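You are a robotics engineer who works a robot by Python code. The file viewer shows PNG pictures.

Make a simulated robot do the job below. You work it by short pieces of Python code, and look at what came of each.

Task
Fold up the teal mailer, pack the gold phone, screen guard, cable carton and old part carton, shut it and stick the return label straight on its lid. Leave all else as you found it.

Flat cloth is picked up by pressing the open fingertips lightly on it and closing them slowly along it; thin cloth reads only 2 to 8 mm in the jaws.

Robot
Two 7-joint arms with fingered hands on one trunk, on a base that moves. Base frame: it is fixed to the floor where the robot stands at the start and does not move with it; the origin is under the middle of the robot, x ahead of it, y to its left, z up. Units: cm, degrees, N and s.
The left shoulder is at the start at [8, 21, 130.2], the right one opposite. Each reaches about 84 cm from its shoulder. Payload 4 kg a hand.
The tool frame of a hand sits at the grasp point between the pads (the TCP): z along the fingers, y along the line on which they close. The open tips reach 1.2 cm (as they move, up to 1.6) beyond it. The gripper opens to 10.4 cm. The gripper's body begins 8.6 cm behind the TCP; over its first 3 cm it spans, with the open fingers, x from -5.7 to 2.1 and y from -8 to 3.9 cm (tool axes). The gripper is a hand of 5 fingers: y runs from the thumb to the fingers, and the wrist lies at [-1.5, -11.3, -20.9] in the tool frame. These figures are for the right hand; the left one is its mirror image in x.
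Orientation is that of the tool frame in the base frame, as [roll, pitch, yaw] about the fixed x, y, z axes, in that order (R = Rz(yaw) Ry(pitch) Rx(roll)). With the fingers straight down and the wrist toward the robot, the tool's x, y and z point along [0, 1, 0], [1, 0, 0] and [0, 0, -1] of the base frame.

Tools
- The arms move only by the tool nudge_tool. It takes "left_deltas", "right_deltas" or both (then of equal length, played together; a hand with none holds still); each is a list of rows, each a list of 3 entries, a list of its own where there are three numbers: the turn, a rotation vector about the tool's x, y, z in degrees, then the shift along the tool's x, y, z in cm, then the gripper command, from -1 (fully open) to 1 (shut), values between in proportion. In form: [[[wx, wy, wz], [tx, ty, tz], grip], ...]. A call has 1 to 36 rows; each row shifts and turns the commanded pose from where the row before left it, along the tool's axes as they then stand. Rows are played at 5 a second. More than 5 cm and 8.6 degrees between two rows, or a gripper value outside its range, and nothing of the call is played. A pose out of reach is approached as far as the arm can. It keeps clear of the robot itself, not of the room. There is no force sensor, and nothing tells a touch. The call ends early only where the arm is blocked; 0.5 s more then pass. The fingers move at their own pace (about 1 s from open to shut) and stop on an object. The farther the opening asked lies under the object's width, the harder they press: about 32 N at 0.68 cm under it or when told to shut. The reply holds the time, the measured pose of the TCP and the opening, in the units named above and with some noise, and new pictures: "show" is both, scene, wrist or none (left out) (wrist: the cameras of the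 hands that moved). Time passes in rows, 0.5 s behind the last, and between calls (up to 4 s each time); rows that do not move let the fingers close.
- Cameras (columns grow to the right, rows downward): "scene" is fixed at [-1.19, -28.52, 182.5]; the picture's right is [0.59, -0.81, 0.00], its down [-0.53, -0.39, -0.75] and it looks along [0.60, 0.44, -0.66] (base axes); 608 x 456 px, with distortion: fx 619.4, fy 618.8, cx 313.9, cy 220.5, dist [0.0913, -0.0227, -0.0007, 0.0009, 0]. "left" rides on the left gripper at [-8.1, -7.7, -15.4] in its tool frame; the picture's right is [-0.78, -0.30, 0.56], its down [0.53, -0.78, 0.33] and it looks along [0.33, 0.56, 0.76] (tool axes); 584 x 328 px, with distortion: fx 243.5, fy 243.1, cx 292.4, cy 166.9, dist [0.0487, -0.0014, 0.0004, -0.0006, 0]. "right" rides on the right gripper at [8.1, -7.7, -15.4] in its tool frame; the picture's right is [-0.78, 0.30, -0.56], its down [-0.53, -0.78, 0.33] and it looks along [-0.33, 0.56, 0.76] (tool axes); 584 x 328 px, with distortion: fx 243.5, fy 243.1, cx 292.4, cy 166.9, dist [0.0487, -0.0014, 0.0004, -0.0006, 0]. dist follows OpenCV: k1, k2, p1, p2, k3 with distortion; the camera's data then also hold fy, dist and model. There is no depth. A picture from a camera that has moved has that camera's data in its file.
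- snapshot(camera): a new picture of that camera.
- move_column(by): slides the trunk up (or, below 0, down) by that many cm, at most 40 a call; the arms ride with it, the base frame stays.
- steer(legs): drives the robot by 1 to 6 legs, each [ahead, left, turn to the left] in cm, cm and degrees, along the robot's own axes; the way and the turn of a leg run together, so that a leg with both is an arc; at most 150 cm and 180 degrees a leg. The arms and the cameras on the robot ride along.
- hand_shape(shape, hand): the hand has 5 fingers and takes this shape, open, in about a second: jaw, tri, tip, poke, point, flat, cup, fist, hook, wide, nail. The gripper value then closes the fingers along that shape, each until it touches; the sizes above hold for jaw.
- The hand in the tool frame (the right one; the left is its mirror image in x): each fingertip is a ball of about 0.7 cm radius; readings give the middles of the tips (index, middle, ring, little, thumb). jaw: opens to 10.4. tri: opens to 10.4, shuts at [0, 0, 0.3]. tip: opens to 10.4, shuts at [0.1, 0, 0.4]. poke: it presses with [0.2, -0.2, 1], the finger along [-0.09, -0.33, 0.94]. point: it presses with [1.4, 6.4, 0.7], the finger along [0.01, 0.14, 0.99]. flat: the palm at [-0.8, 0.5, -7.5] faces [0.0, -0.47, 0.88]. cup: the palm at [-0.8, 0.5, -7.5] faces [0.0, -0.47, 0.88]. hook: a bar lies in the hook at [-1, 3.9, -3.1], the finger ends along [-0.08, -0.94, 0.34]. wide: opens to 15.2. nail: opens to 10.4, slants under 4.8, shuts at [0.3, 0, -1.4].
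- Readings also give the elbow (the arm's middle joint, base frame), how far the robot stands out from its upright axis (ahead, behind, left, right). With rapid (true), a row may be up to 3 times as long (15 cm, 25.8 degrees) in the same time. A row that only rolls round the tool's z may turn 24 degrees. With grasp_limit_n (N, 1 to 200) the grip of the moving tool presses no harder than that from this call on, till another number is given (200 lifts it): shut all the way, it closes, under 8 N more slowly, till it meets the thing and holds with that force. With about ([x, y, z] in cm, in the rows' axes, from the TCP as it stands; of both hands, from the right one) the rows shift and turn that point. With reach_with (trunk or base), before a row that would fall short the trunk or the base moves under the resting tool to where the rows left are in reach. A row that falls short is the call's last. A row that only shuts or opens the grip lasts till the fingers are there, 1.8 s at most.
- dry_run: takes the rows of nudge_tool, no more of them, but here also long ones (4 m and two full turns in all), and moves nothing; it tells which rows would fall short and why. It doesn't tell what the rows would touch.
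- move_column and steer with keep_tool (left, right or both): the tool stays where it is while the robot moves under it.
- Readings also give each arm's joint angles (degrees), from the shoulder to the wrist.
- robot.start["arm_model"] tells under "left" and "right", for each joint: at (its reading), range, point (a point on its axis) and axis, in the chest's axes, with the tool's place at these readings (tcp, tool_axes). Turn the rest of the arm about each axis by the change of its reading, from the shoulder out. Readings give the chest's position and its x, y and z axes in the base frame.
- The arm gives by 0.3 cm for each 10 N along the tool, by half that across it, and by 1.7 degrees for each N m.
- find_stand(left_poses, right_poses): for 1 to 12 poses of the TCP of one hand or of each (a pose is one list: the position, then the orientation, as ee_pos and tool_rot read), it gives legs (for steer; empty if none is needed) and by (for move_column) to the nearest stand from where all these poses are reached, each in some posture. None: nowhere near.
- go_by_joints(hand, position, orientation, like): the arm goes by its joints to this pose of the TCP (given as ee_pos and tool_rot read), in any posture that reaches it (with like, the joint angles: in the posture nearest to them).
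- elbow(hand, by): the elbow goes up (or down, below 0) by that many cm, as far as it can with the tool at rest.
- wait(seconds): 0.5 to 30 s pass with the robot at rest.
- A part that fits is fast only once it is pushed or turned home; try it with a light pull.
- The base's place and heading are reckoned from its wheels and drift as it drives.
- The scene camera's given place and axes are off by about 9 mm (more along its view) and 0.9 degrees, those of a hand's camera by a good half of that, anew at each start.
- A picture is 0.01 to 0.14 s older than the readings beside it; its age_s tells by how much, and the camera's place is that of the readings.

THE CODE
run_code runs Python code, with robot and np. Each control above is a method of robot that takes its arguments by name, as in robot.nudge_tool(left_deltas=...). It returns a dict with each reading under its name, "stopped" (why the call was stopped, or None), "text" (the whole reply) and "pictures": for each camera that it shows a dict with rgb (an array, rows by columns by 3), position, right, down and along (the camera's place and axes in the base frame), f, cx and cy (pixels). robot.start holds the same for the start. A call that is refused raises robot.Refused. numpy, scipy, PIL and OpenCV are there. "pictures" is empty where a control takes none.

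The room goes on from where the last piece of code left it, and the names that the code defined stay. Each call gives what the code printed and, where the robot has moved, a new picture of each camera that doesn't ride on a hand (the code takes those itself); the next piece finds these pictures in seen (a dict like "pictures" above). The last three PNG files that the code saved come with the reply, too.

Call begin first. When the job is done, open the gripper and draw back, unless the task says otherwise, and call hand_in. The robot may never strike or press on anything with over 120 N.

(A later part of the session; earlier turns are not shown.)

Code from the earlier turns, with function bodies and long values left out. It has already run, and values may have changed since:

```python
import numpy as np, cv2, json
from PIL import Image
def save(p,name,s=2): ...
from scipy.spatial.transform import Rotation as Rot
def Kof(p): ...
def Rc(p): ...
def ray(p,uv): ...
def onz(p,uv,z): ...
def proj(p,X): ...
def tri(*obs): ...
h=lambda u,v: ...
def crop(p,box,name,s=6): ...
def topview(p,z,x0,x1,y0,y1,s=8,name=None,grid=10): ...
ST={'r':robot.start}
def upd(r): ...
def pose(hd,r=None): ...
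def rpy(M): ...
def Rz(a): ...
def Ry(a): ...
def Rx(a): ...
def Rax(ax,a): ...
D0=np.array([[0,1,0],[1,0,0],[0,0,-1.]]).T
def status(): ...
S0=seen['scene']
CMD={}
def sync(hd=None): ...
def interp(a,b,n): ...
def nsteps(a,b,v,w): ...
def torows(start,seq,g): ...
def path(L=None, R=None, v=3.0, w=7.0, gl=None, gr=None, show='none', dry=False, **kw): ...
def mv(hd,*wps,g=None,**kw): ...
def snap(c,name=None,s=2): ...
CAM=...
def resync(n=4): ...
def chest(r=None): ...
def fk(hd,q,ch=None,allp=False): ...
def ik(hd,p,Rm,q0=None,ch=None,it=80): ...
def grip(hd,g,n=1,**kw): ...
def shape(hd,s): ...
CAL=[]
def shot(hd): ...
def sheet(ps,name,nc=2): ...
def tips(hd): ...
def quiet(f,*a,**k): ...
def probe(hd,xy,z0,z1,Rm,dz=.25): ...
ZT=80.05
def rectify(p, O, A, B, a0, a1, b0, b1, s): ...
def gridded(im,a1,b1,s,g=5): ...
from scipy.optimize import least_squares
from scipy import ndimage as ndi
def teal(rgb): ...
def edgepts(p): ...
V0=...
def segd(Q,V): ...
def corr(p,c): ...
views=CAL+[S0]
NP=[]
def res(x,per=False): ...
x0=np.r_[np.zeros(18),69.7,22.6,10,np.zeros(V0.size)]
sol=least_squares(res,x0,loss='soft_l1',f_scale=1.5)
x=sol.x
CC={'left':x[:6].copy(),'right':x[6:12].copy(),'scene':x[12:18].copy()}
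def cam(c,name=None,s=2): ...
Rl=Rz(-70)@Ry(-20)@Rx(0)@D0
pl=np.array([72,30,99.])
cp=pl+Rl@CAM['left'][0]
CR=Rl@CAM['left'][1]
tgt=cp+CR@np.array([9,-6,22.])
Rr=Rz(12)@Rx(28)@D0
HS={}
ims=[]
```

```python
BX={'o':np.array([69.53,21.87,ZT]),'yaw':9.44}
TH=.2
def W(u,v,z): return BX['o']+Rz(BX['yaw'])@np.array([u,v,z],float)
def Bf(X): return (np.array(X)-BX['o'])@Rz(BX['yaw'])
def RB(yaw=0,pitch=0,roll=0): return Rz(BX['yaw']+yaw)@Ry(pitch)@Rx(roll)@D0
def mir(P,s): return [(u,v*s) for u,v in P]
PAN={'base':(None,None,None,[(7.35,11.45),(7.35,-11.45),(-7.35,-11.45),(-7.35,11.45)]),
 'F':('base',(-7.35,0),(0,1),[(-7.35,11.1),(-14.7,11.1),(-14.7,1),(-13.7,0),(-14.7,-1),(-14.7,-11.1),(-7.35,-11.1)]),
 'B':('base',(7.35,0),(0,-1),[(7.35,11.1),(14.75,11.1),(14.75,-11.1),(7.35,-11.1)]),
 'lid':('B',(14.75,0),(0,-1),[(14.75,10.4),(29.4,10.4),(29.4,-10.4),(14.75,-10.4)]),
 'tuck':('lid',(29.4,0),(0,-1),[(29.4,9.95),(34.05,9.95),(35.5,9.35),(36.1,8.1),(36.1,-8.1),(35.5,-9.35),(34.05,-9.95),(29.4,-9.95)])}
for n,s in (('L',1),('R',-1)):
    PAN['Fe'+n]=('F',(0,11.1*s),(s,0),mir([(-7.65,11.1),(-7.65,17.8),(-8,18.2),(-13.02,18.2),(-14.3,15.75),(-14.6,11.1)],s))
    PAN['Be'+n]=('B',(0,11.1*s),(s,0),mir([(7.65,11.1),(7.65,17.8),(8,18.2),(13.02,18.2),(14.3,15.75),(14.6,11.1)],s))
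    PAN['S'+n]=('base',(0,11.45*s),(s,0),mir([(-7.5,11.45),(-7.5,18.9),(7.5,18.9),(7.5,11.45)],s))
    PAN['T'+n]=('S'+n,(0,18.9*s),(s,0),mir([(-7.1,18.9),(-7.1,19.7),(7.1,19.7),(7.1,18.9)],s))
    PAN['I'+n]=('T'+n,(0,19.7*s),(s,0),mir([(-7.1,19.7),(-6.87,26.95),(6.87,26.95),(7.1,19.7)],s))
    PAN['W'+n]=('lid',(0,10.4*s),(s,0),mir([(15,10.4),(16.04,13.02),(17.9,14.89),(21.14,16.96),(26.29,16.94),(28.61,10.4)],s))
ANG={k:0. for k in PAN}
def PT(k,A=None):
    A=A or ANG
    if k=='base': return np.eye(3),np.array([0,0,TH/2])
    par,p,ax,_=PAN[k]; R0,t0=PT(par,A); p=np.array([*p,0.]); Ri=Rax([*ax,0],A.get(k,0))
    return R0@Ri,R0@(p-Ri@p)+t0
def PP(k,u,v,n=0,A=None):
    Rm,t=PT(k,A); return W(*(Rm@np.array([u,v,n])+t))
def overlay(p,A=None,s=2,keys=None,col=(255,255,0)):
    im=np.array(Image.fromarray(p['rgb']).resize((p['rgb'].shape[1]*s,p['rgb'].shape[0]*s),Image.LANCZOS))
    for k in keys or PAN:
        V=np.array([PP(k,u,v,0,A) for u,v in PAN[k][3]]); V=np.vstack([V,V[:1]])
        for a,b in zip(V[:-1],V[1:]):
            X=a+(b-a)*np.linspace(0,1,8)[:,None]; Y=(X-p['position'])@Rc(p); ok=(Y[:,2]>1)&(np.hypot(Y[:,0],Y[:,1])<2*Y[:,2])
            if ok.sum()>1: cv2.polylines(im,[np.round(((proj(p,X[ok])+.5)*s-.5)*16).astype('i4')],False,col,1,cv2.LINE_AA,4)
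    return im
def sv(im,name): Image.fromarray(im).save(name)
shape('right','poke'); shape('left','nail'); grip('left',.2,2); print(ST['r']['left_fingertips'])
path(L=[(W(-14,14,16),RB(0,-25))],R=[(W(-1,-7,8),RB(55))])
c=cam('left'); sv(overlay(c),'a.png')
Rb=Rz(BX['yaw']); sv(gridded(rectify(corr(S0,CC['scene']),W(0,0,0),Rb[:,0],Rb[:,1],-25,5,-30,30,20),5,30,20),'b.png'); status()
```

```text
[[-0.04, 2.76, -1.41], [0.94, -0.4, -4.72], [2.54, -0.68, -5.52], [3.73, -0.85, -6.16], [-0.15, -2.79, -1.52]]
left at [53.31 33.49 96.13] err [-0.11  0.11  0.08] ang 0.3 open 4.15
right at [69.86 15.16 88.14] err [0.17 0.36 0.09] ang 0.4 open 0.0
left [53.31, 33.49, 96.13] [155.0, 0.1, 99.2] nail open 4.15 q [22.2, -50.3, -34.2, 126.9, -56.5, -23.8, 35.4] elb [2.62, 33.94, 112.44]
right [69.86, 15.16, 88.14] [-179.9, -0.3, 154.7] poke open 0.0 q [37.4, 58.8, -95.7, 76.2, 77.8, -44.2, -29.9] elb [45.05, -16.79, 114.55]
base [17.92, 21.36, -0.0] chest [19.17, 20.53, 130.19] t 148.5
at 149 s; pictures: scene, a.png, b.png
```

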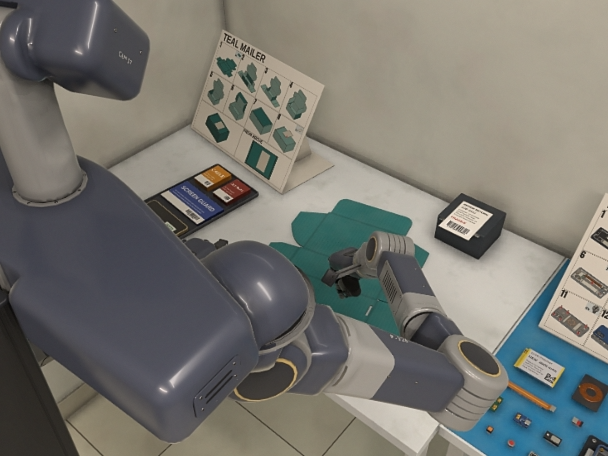

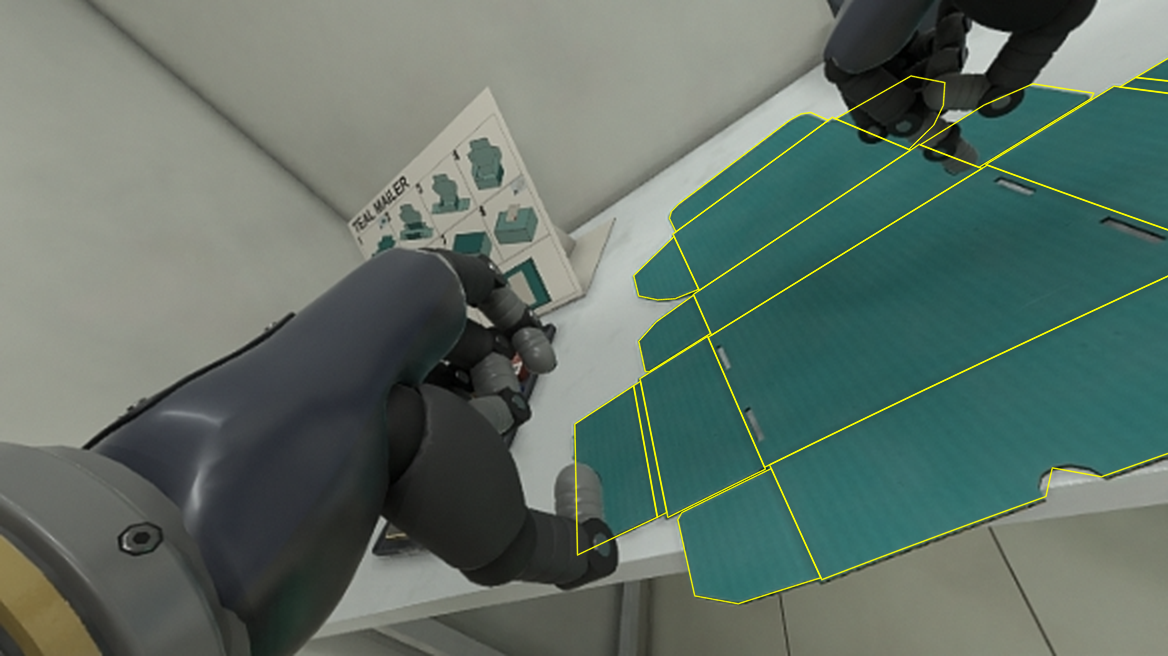

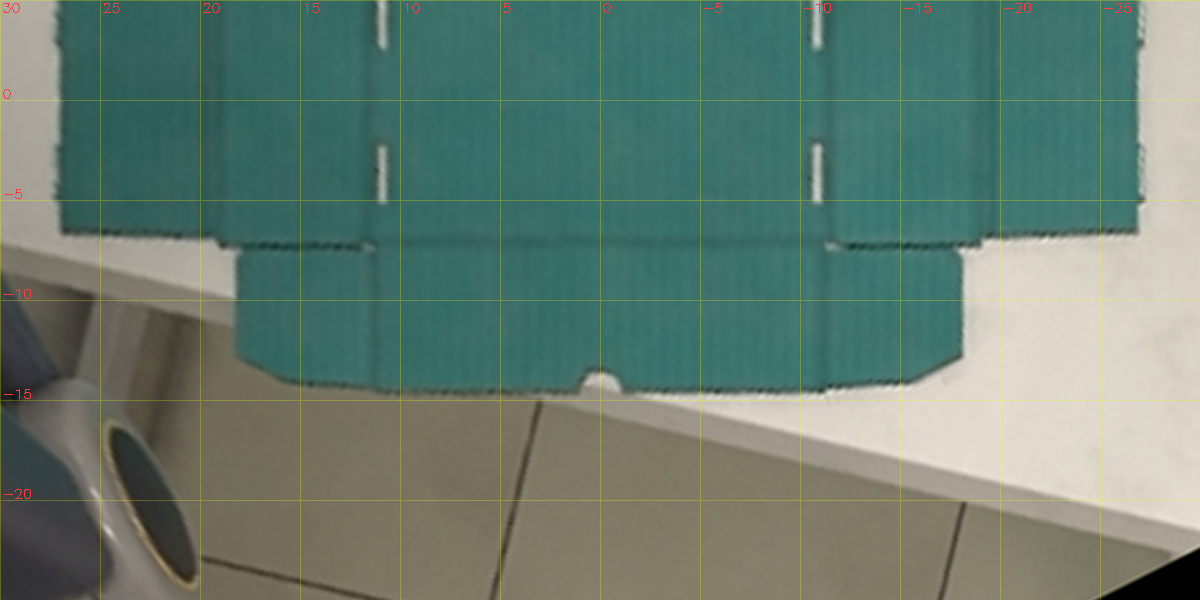

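```python
def at(X,Rm,off): return (np.array(X)-Rm@np.array(off),Rm)
THUMB={'left':np.array([-.12,-2.8,-1.52]),'right':np.array([.1,-2.82,-1.52])}
POKE={'left':np.array([-.2,.05,.33]),'right':np.array([.2,.05,.33])}
def fine(hd,*wps,**kw):
    quiet(mv,hd,*wps,**kw); upd(robot.wait(seconds=.5)); sync(hd); return mv(hd,wps[-1],**kw)
fine('right',at(W(2,-7,2.5),RB(55),POKE['right']))
fine('left',at(W(-18,8,3),RB(0,-35),THUMB['left']),at(W(-17.5,8,-1.2),RB(0,-35),THUMB['left']))
mv('right',at(W(2,-7,TH+.7-.35),RB(55),POKE['right']),v=1); print(ST['r']['right_fingertips'][0],Bf(tips('right')[0]))
mv('left',at(W(-13.9,8,-1.2),RB(0,-35),THUMB['left']),v=1)
a=cam('left')
def fw(th,r=6.4,d=.8,v=8): t=np.radians(th); return W(-7.35-r*np.cos(t)-d*np.sin(t),v,.1+r*np.sin(t)-d*np.cos(t))
mv('left',*[at(fw(t),RB(0,-35+35*min(t,90)/90),THUMB['left']) for t in range(0,31,10)],v=1)
b=cam('left'); print(ST['r']['left_fingertips'][4])
sheet([overlay(a,keys=['base','F']),overlay(b,{'F':30},keys=['base','F'])],'a.png',1)
```

```text
right at [72.82 15.13 83.  ] err [ 0.01 -0.03  0.12] ang 0.3 open 0.0
left at [54.04 27.38 79.28] err [-0.02 -0.15  0.07] ang 0.2 open 4.15
right at [72.91 15.26 81.42] err [0.1  0.1  0.49] ang 0.4 open 0.0
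[0.29, -0.18, 0.21] [ 1.91 -7.06  1.16]
left at [57.65 27.94 79.2 ] err [ 0.04 -0.18 -0.01] ang 0.4 open 4.15
left at [58.08 28.22 82.33] err [-0.14 -0.   -0.04] ang 0.1 open 4.28
[-0.04, -2.94, -1.47]
at 158 s; pictures: scene, a.png
```

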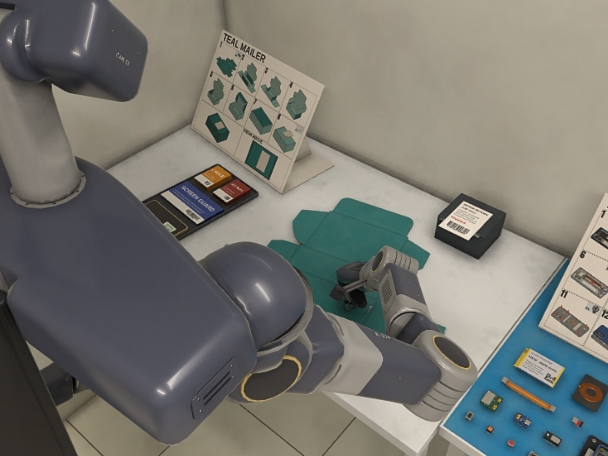

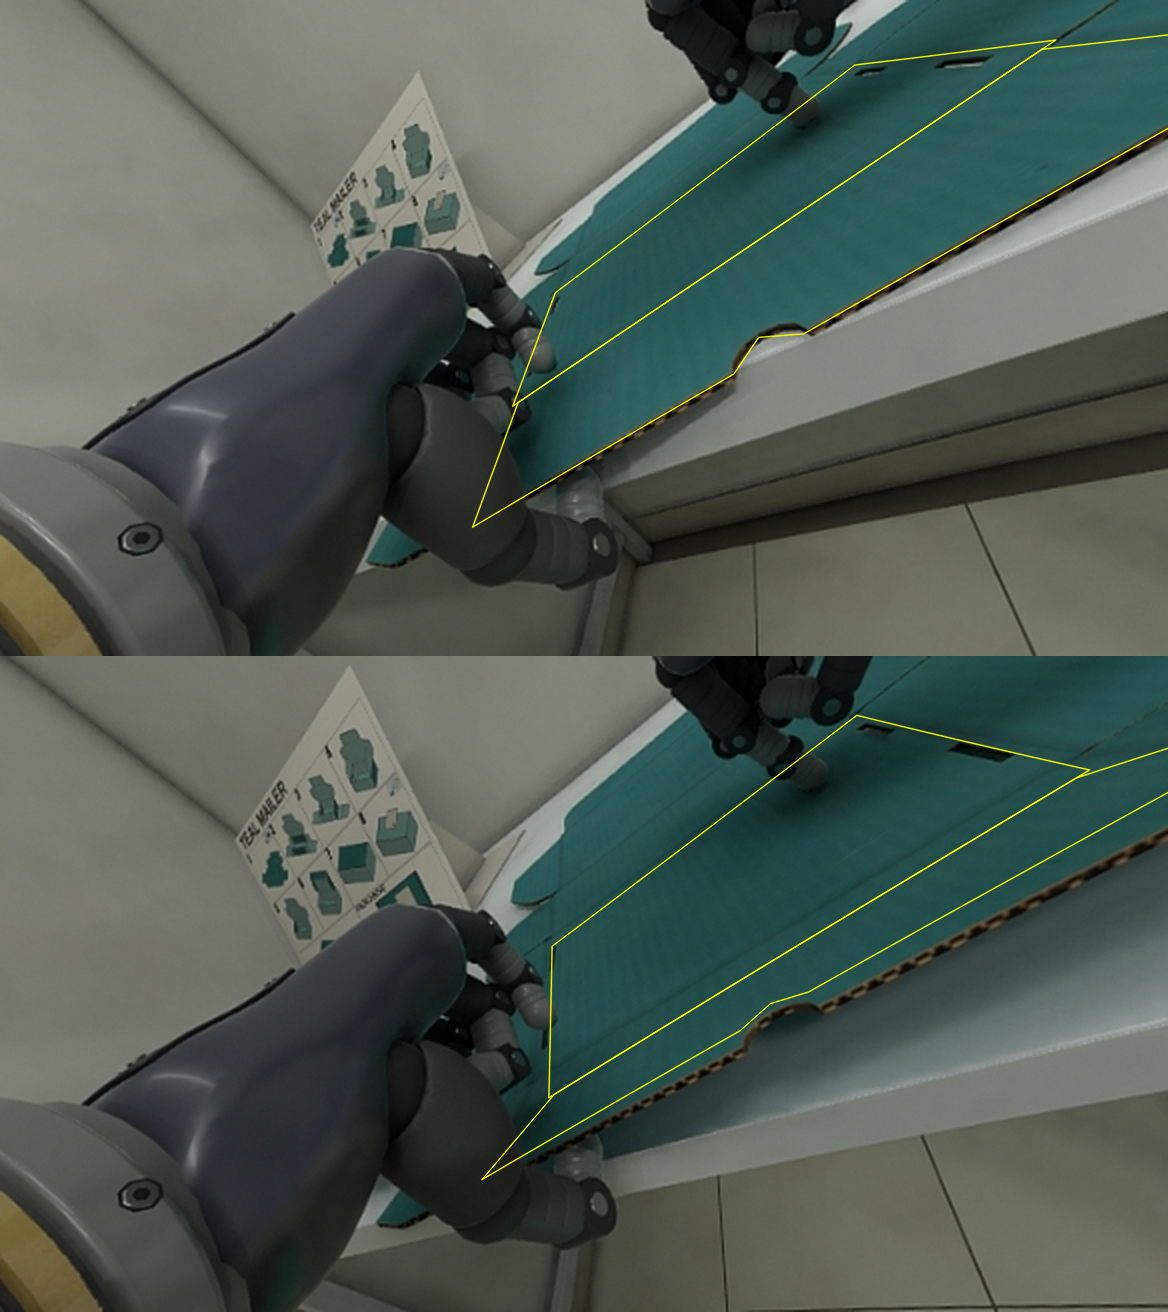

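```python
print(ST['r']['right_fingertips'][0],Bf(tips('right')[0]))
mv('left',*[at(fw(t),RB(0,-35+35*min(t,90)/90),THUMB['left']) for t in range(40,61,10)],v=1)
print(ST['r']['right_fingertips'][0],Bf(tips('right')[0]),ST['r']['left_fingertips'][4])
b=cam('left'); c=cam('right')
sheet([overlay(b,{'F':60},keys=['base','F']),overlay(c,{'F':60},keys=['base','F'])],'a.png',1)
```

```text
[0.16, -0.07, 0.27] [ 2.07 -7.17  1.28]
left at [59.98 28.49 84.33] err [-0.14 -0.05 -0.04] ang 0.3 open 4.26
[0.19, 0.22, 0.43] [ 2.15 -6.9   1.29] [-0.2, -2.81, -1.49]
at 160 s; pictures: scene, a.png
```

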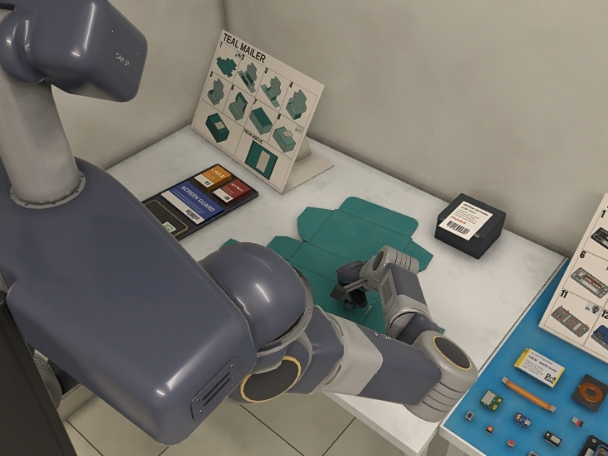

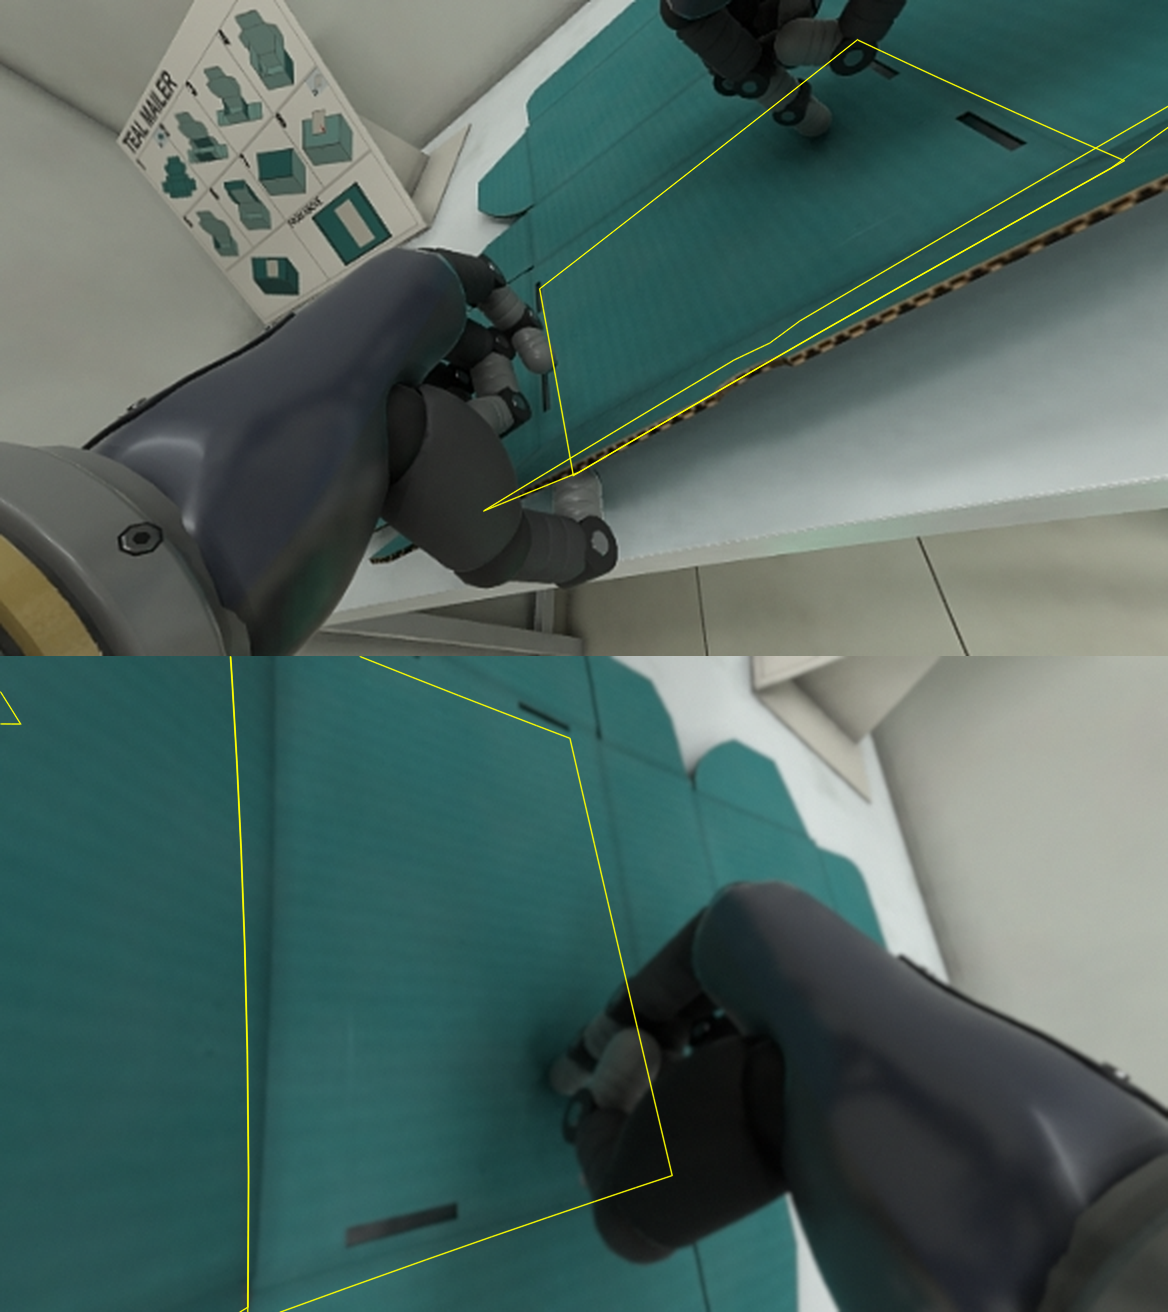

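```python
mv('left',at(W(-15,8,4.0),RB(0,-15),THUMB['left']),at(W(-19,8,5),RB(0,-15),THUMB['left']),at(W(-19,9,12),RB(0,-15),THUMB['left']),v=1.5)
print(ST['r']['right_fingertips'][0],Bf(tips('right')[0]))
b=cam('left'); c=cam('right')
sheet([overlay(b,{'F':20},keys=['base','F']),overlay(c,{'F':20},keys=['base','F'])],'a.png',1)
```

```text
left at [52.18 28.12 91.47] err [-0.17 -0.14  0.16] ang 0.3 open 4.14
[0.41, -0.09, 0.2] [ 1.93 -6.94  1.  ]
at 163 s; pictures: scene, a.png
```

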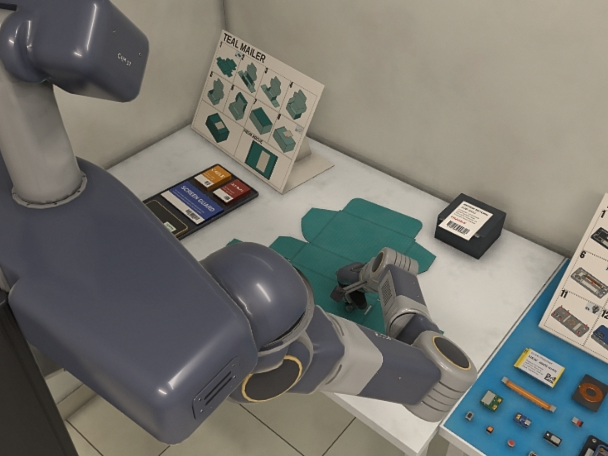

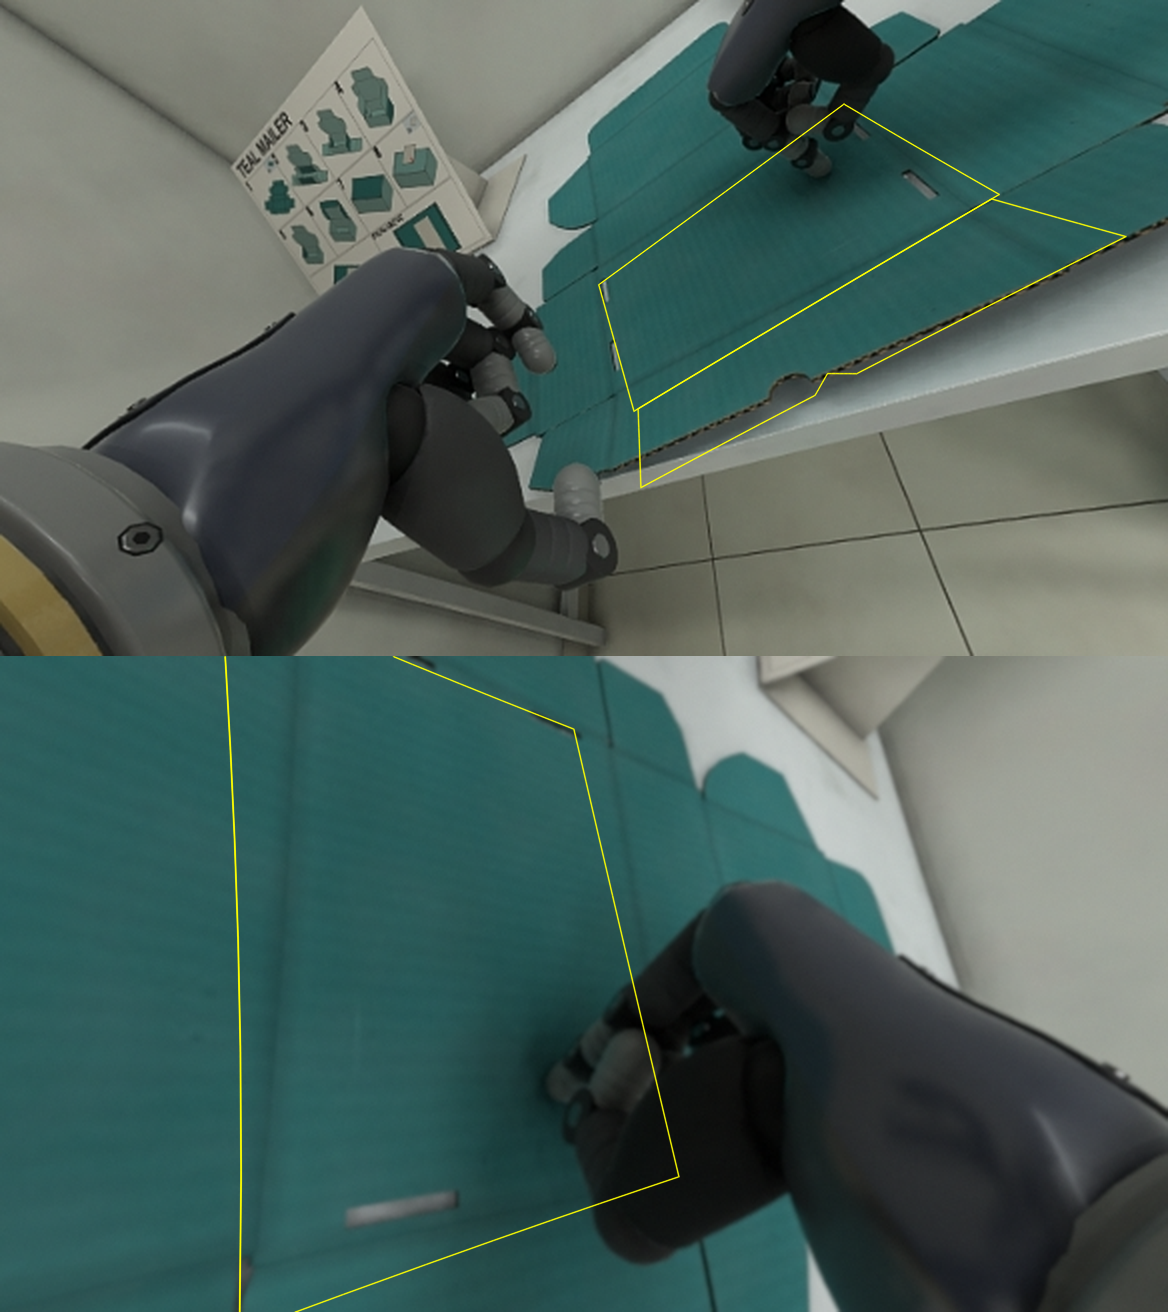

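```python
TH=.3
def edgepts2(p,step=3):
    rgb=p['rgb']; t=ndi.gaussian_filter(teal(rgb),.7); m=(t>.17)&(rgb[...,1]>38)
    m=ndi.binary_opening(m,iterations=1); lab,n=ndi.label(m); cnt=np.bincount(lab.ravel()); cnt[0]=0; m=cnt[lab]>150
    cs,_=cv2.findContours(m.astype('u1'),cv2.RETR_LIST,cv2.CHAIN_APPROX_NONE)
    if not cs: return np.zeros((0,2))
    c=np.vstack([k[:,0] for k in cs if len(k)>40]).astype(float)
    ms=ndi.gaussian_filter(m.astype(float),2); gy,gx=np.gradient(ms); red=rgb[...,0].astype(float); out=[]
    for x,y in c[::step]:
        if not(7<x<m.shape[1]-8 and 7<y<m.shape[0]-8): continue
        n=-np.array([gx[int(y),int(x)],gy[int(y),int(x)]]); n/=np.linalg.norm(n)+1e-9
        s=np.arange(-5,6.01,.25); pr=ndi.map_coordinates(red,[y+s*n[1],x+s*n[0]],order=1)
        lo,hi=pr[:4].mean(),pr[-4:].mean()
        if hi<100 or lo>80: continue
        k=np.where(pr<(lo+hi)/2)[0].max()
        if k>=len(s)-1: continue
        ss=s[k]+.25*((lo+hi)/2-pr[k])/(pr[k+1]-pr[k]); out.append([x+ss*n[0],y+ss*n[1]])
    return np.array(out).reshape(-1,2)
def getx(free): return np.array([BX['o'][0] if k=='x' else BX['o'][1] if k=='y' else BX['yaw'] if k=='yaw' else ANG[k] for k in free],float)
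def setx(free,x):
    for k,a in zip(free,x):
        if k=='x': BX['o'][0]=a
        elif k=='y': BX['o'][1]=a
        elif k=='yaw': BX['yaw']=a
        else: ANG[k]=a
def polys():
    out={}; Rw=Rz(BX['yaw'])
    for k in PAN:
        Rm,t=PT(k); V=np.c_[np.array(PAN[k][3]),np.zeros(len(PAN[k][3]))]; out[k]=(V@Rm.T+t)@Rw.T+BX['o']
    return out
def fitbox(free,pics=(),pts=(),iters=4,gate=(25,12,6,4)):
    # pts: (picture,panel,(u,v),(col,row) at 2x)
    E=[]
    for p in pics:
        e=edgepts2(p); n=cv2.undistortPoints(e[:,None],Kof(p),np.array(p['dist'],float))[:,0]; E.append(np.c_[n,np.ones(len(n))]@Rc(p).T)
    xs=getx(free)
    for it in range(iters if pics else 1):
        Pg=polys(); A=np.vstack([Pg[k] for k in PAN]); B=np.vstack([np.roll(Pg[k],-1,0) for k in PAN]); own=np.concatenate([[i]*len(Pg[k]) for i,k in enumerate(PAN)])
        asc=[]
        for p,d in zip(pics,E):
            o=p['position']; dn=d/np.linalg.norm(d,axis=1,keepdims=True); T=np.linspace(.03,.97,12)
            X=(A[:,None]+(B-A)[:,None]*T[None,:,None]).reshape(-1,3); sid=np.repeat(np.arange(len(A)),len(T))
            # keep silhouette samples only
            Nn=np.cross(A-o,B-o); Nn/=np.linalg.norm(Nn,axis=1,keepdims=True)+1e-9
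            def hit(D):
                h_=np.zeros(len(D),bool)
                for k in PAN:
                    V=Pg[k]; Rm=Rz(BX['yaw'])@PT(k)[0]; nn=Rm[:,2]; tt=((V[0]-o)@nn)/(D@nn+1e-12); Q=(o+D*tt[:,None])@Rm[:,:2]; V2=V@Rm[:,:2]
                    ins=np.zeros(len(D),bool)
                    for a,b in zip(V2,np.roll(V2,-1,0)): ins^=((a[1]>Q[:,1])!=(b[1]>Q[:,1]))&(Q[:,0]<(b[0]-a[0])*(Q[:,1]-a[1])/(b[1]-a[1]+1e-12)+a[0])
                    h_|=ins&(tt>0)
                return h_
            sil=~(hit(X+.45*Nn[sid]-o)&hit(X-.45*Nn[sid]-o)); ok=np.bincount(sid,sil,len(A))>0
            da=(A-o)/np.linalg.norm(A-o,axis=1,keepdims=True); db=(B-o)/np.linalg.norm(B-o,axis=1,keepdims=True); e_=db-da
            t=np.clip(((dn[:,None]-da)*e_).sum(2)/((e_*e_).sum(1)+1e-12),0,1); Q=da+t[...,None]*e_; Q/=np.linalg.norm(Q,axis=2,keepdims=True)
            dist=np.linalg.norm(Q-dn[:,None],axis=2)*p['f']; ti=np.clip((t*len(T)).astype(int),0,len(T)-1)
            dist[~sil.reshape(len(A),-1)[np.arange(len(A))[None],ti]]=1e3
            k=dist.argmin(1); keep=dist.min(1)<gate[min(it,len(gate)-1)]; asc.append((dn[keep],k[keep]))
        def res(x):
            setx(free,x); Pg=polys(); A=np.vstack([Pg[k] for k in PAN]); B=np.vstack([np.roll(Pg[k],-1,0) for k in PAN]); out=[(x-xs)*.05]
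            for p,(dn,k) in zip(pics,asc):
                Nn=np.cross(A[k]-p['position'],B[k]-p['position']); Nn/=np.linalg.norm(Nn,axis=1,keepdims=True); out.append((Nn*dn).sum(1)*p['f'])
            for p,k,uv,px in pts: out.append(3*(proj(p,PP(k,*uv))[0]-h(*px)))
            return np.concatenate(out)
        s=least_squares(res,getx(free),loss='soft_l1',f_scale=1.5); setx(free,s.x)
    print(dict(zip(free,np.round(s.x,2).tolist())),'n',[len(a[1]) for a in asc],'med %.2f'%np.median(np.abs(s.fun)),'pts',[np.round(2*(proj(p,PP(k,*uv))[0]-h(*px))).tolist() for p,k,uv,px in pts])
sc=corr(seen['scene'],CC['scene'])
ANG['F']=20; BX['yaw']=4; BX['o'][:2]+=[.6,.3]
fitbox(['x','y','yaw','F'],[b,c,sc])
sheet([overlay(b),overlay(c)],'a.png',1); sv(overlay(sc),'b.png')
```

```text
{'x': 70.61, 'y': 22.52, 'yaw': 4.47, 'F': 24.73} n [96, 76, 78] med 0.21 pts []
at 163 s; pictures: a.png, b.png
```

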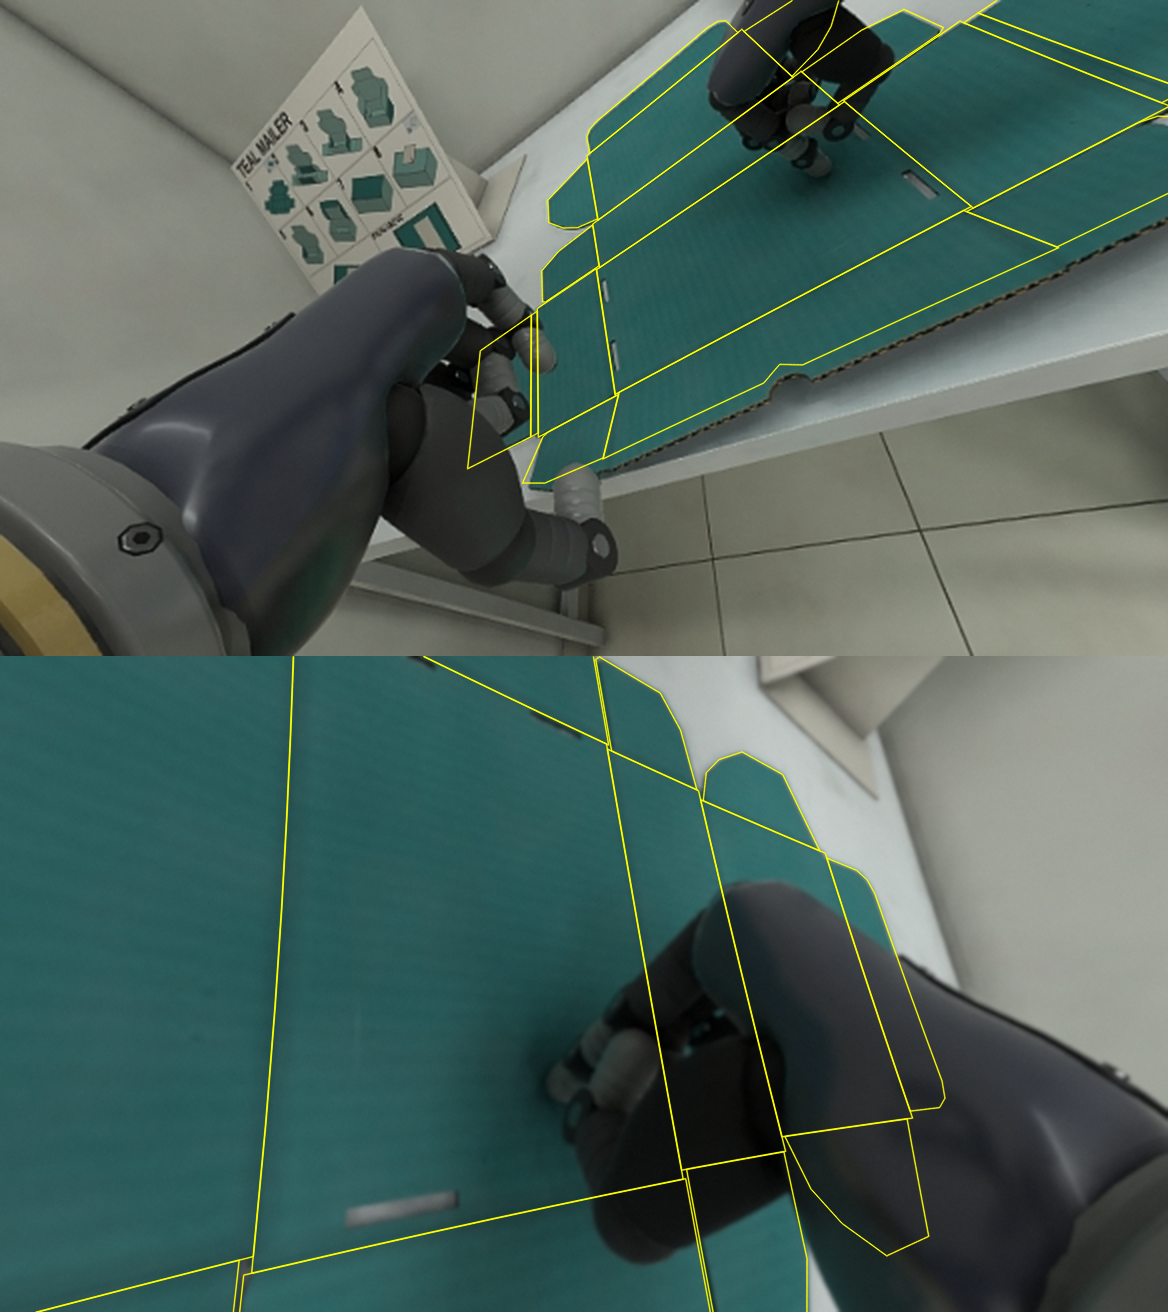

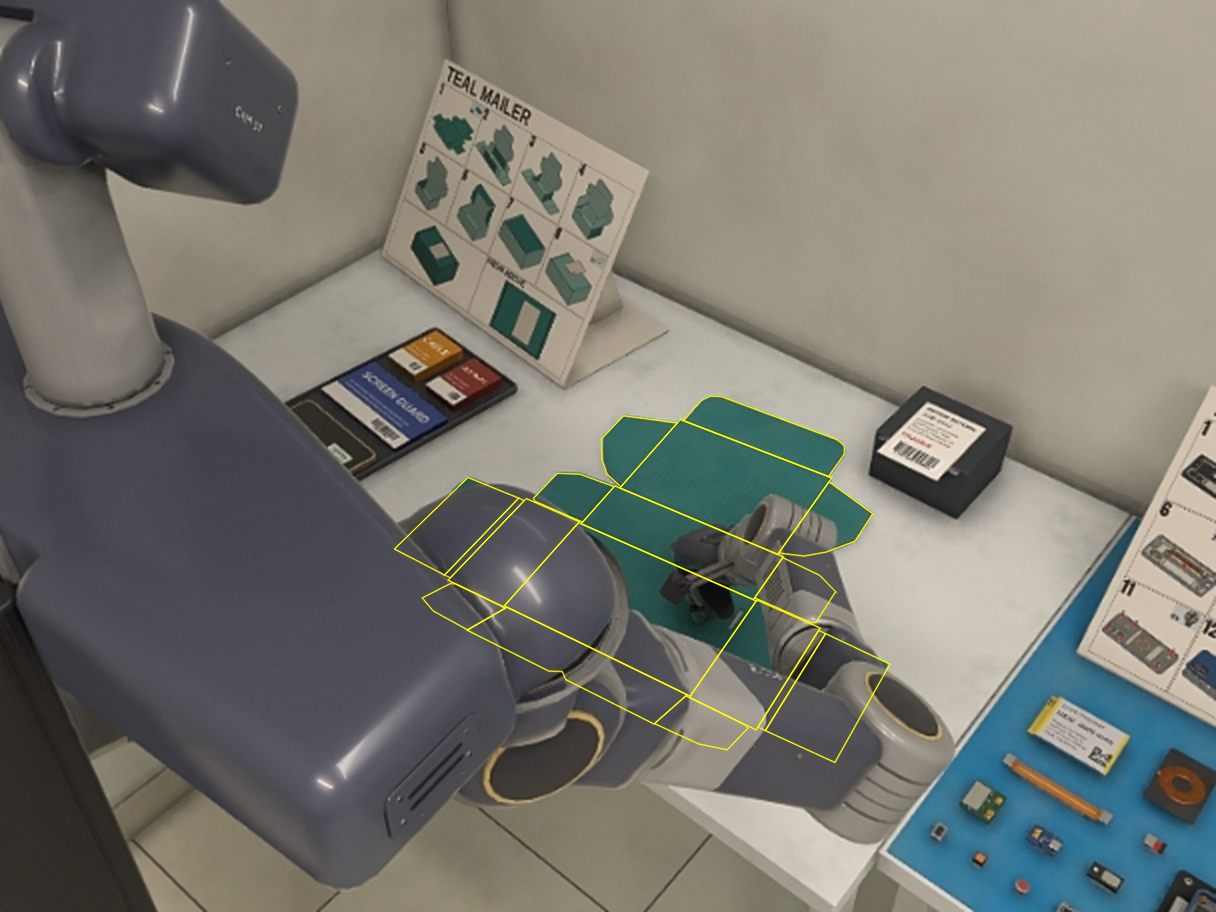

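```python
fitbox(['F'],pts=[(b,'F',(-14.7,-1),(812,379)),(b,'F',(-14.7,1),(770,400))]) if False else None
from scipy.optimize import minimize_scalar
def fitpts(free,pts):
    xs=getx(free)
    def res(x):
        setx(free,x); return np.concatenate([(x-xs)*.01]+[proj(p,PP(k,*uv))[0]-h(*px) for p,k,uv,px in pts])
    s=least_squares(res,xs); setx(free,s.x); print(dict(zip(free,np.round(s.x,1).tolist())),np.round(s.fun[len(free):],1))
fitpts(['F'],[(b,'F',(-14.7,-1),(812,379)),(b,'F',(-14.7,1),(770,400))])
p,Rm=CMD['right']; mv('right',(p+[0,0,5],Rm)); shape('right','tip'); print(ST['r']['right_fingertips'])
print(ik('right',W(1,-3.7,1),RB(80)))
fine('right',(W(1,-3.7,3),RB(80)))
mv('right',(W(1,-3.7,TH+.95-.35),RB(80)),v=1); print(ST['r']['right_fingertips'],Bf(tips('right')[[0,4]]))
fine('left',at(W(-18,8,5),RB(0,-18),THUMB['left']),at(W(-17,8,.9),RB(0,-18),THUMB['left']))
a=cam('left'); sv(overlay(a,keys=['base','F']),'a.png'); status()
```

```text
{'F': 16.8} [ 0.1  0.2  1.8 -1.6]
right at [72.79 15.04 86.08] err [-0.02 -0.12  0.15] ang 0.3 open 0.0
[[0.06, 5.54, 0.36], [-0.85, -0.39, -4.77], [-2.47, -0.74, -5.51], [-3.63, -0.91, -6.23], [-0.02, -5.68, 0.25]]
(array([ 15.88,  54.46, -83.84,  41.58,  99.86, -51.4 , -75.32]), np.float64(0.0038401648902660315), array([ 48.72,  -7.98, 112.44]))
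right at [71.99 18.92 83.03] err [ 0.09  0.01 -0.02] ang 0.2 open 10.06
right at [71.97 18.89 81.21] err [ 0.07 -0.02  0.26] ang 0.5 open 10.07
[[0.04, 5.62, 0.3], [-0.85, -0.39, -4.77], [-2.47, -0.74, -5.51], [-3.63, -0.91, -6.23], [-0.07, -6.0, 0.22]] [[ 1.98  1.82  0.87]
 [ 0.13 -9.65  0.93]]
left at [56.19 29.48 80.44] err [ 0.03 -0.05  0.07] ang 0.2 open 4.14
left [56.19, 29.48, 80.44] [162.0, 0.1, 94.6] nail open 4.14 q [22.8, -31.0, -35.0, 95.3, -63.4, -21.9, 54.3] elb [9.3, 36.82, 105.25]
right [71.89, 19.16, 81.19] [179.5, 0.3, 174.8] tip open 9.25 q [17.4, 53.9, -84.6, 46.1, 96.8, -50.2, -72.2] elb [47.95, -8.69, 112.59]
base [17.92, 21.36, -0.0] chest [19.17, 20.45, 130.23] t 171.3
at 172 s; pictures: scene, a.png
```

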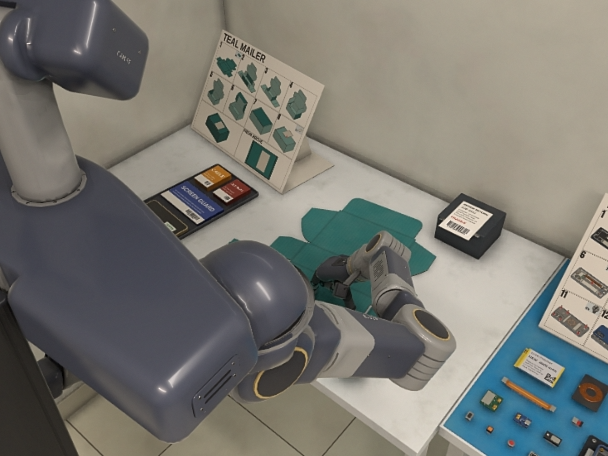

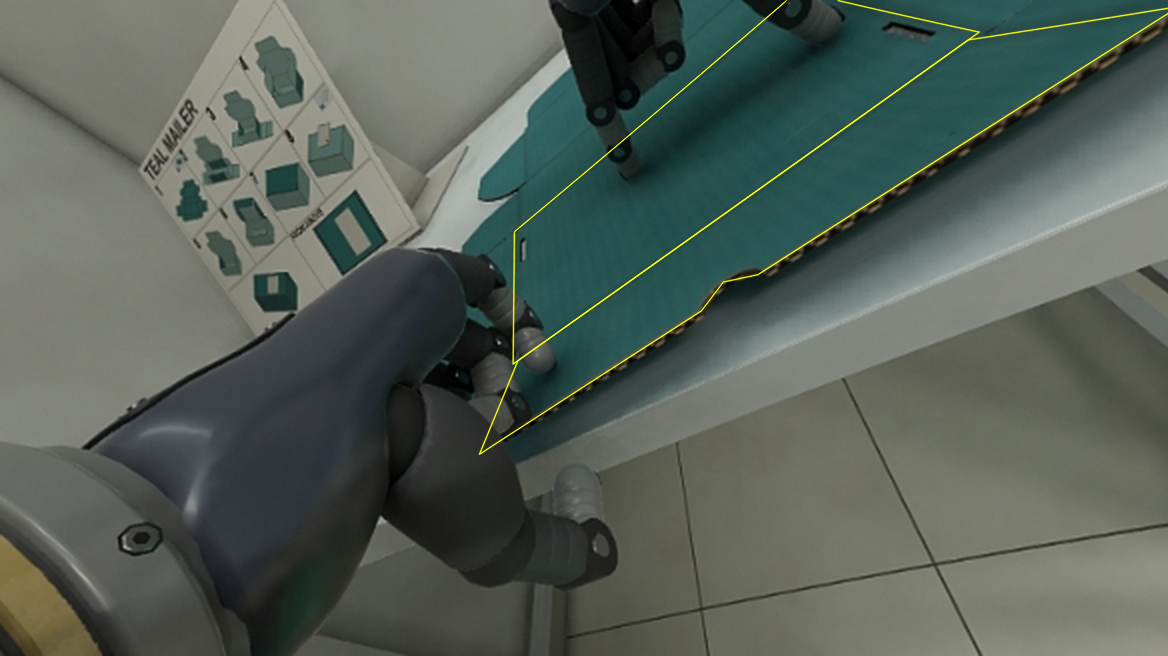

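```python
def fw(th,r=6.3,d=.85,v=8): t=np.radians(th); return W(-7.35-r*np.cos(t)-d*np.sin(t),v,.15+r*np.sin(t)-d*np.cos(t))
pit=lambda t:-18+18*np.clip((t-15)/75,0,1)
mv('left',*[at(fw(t),RB(0,pit(t)),THUMB['left']) for t in [15,25,35,45]],v=1)
a=cam('left'); print(Bf(tips('right')[[0,4]]))
mv('left',*[at(fw(t),RB(0,pit(t)),THUMB['left']) for t in [55,65,75,82]],v=1)
b=cam('left'); print(Bf(tips('right')[[0,4]]),ST['r']['left_fingertips'][4])
sheet([overlay(a,{'F':45},keys=['base','F']),overlay(b,{'F':82},keys=['base','F'])],'a.png',1)
```

```text
left at [60.55 29.78 83.07] err [-0.09 -0.1  -0.02] ang 0.3 open 4.14
[[ 1.83  1.48  0.91]
 [ 0.02 -9.51  1.1 ]]
left at [63.77 30.02 84.97] err [-0.01 -0.11  0.07] ang 0.3 open 4.25
[[ 2.14  1.29  1.05]
 [ 0.32 -9.44  1.24]] [-0.21, -2.89, -1.52]
at 177 s; pictures: scene, a.png
```

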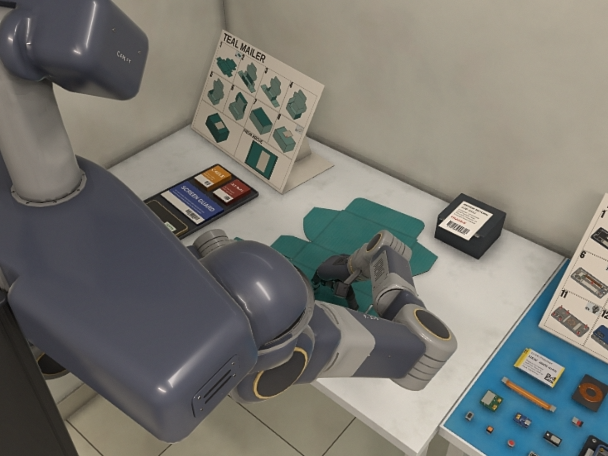

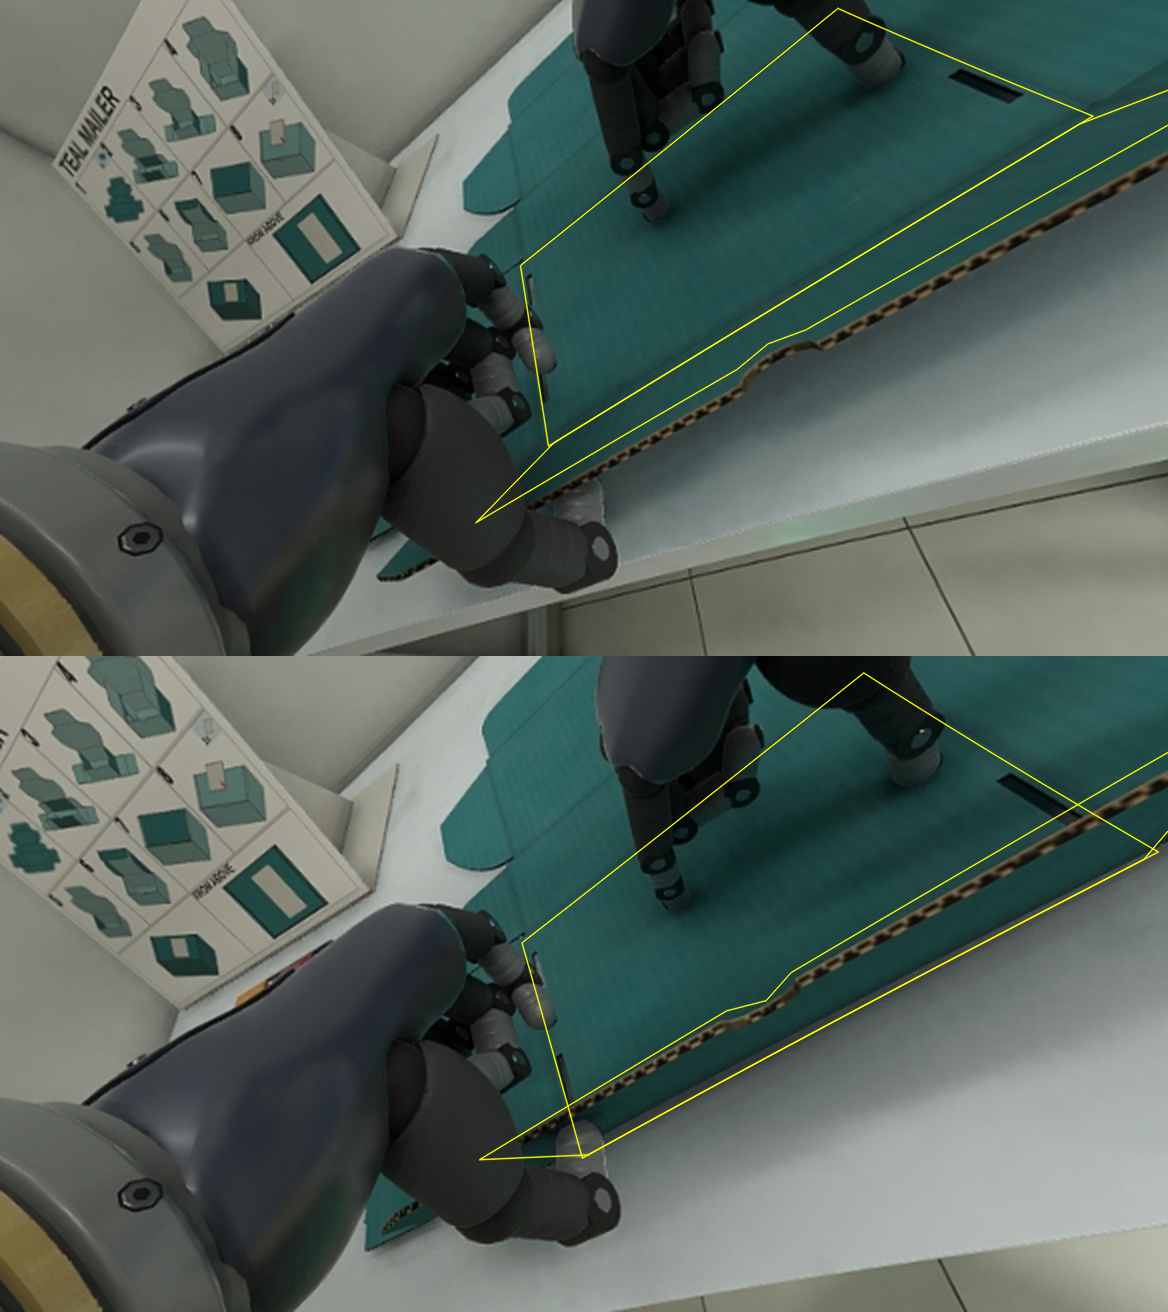

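```python
mv('left',*[at(fw(t,6.0),RB(0,0),THUMB['left']) for t in [90,100,110,122]],v=1)
a=cam('left'); print(Bf(tips('right')[[0,4]]),ST['r']['left_fingertips'][4])
mv('left',*[at(fw(t,6.0),RB(0,0),THUMB['left']) for t in [110,95,80]],v=1)
mv('left',at(W(-10,8,11),RB(0,0),THUMB['left']),at(W(-12,16,14),RB(-20,0),THUMB['left']),v=2)
b=cam('left')
sheet([overlay(a,{'F':120},keys=['base','F']),overlay(b,{'F':90},keys=['base','F'])],'a.png',1)
```

```text
left at [67.87 30.3  84.49] err [-0.03 -0.15  0.27] ang 0.4 open 4.25
[[ 1.93  1.58  0.85]
 [ 0.12 -9.47  1.08]] [-0.41, -2.89, -1.52]
left at [63.59 29.97 84.59] err [ 0.02 -0.14  0.15] ang 0.2 open 4.18
left at [60.11 36.88 92.55] err [-0.02 -0.02  0.02] ang 0.3 open 4.18
at 186 s; pictures: scene, a.png
```

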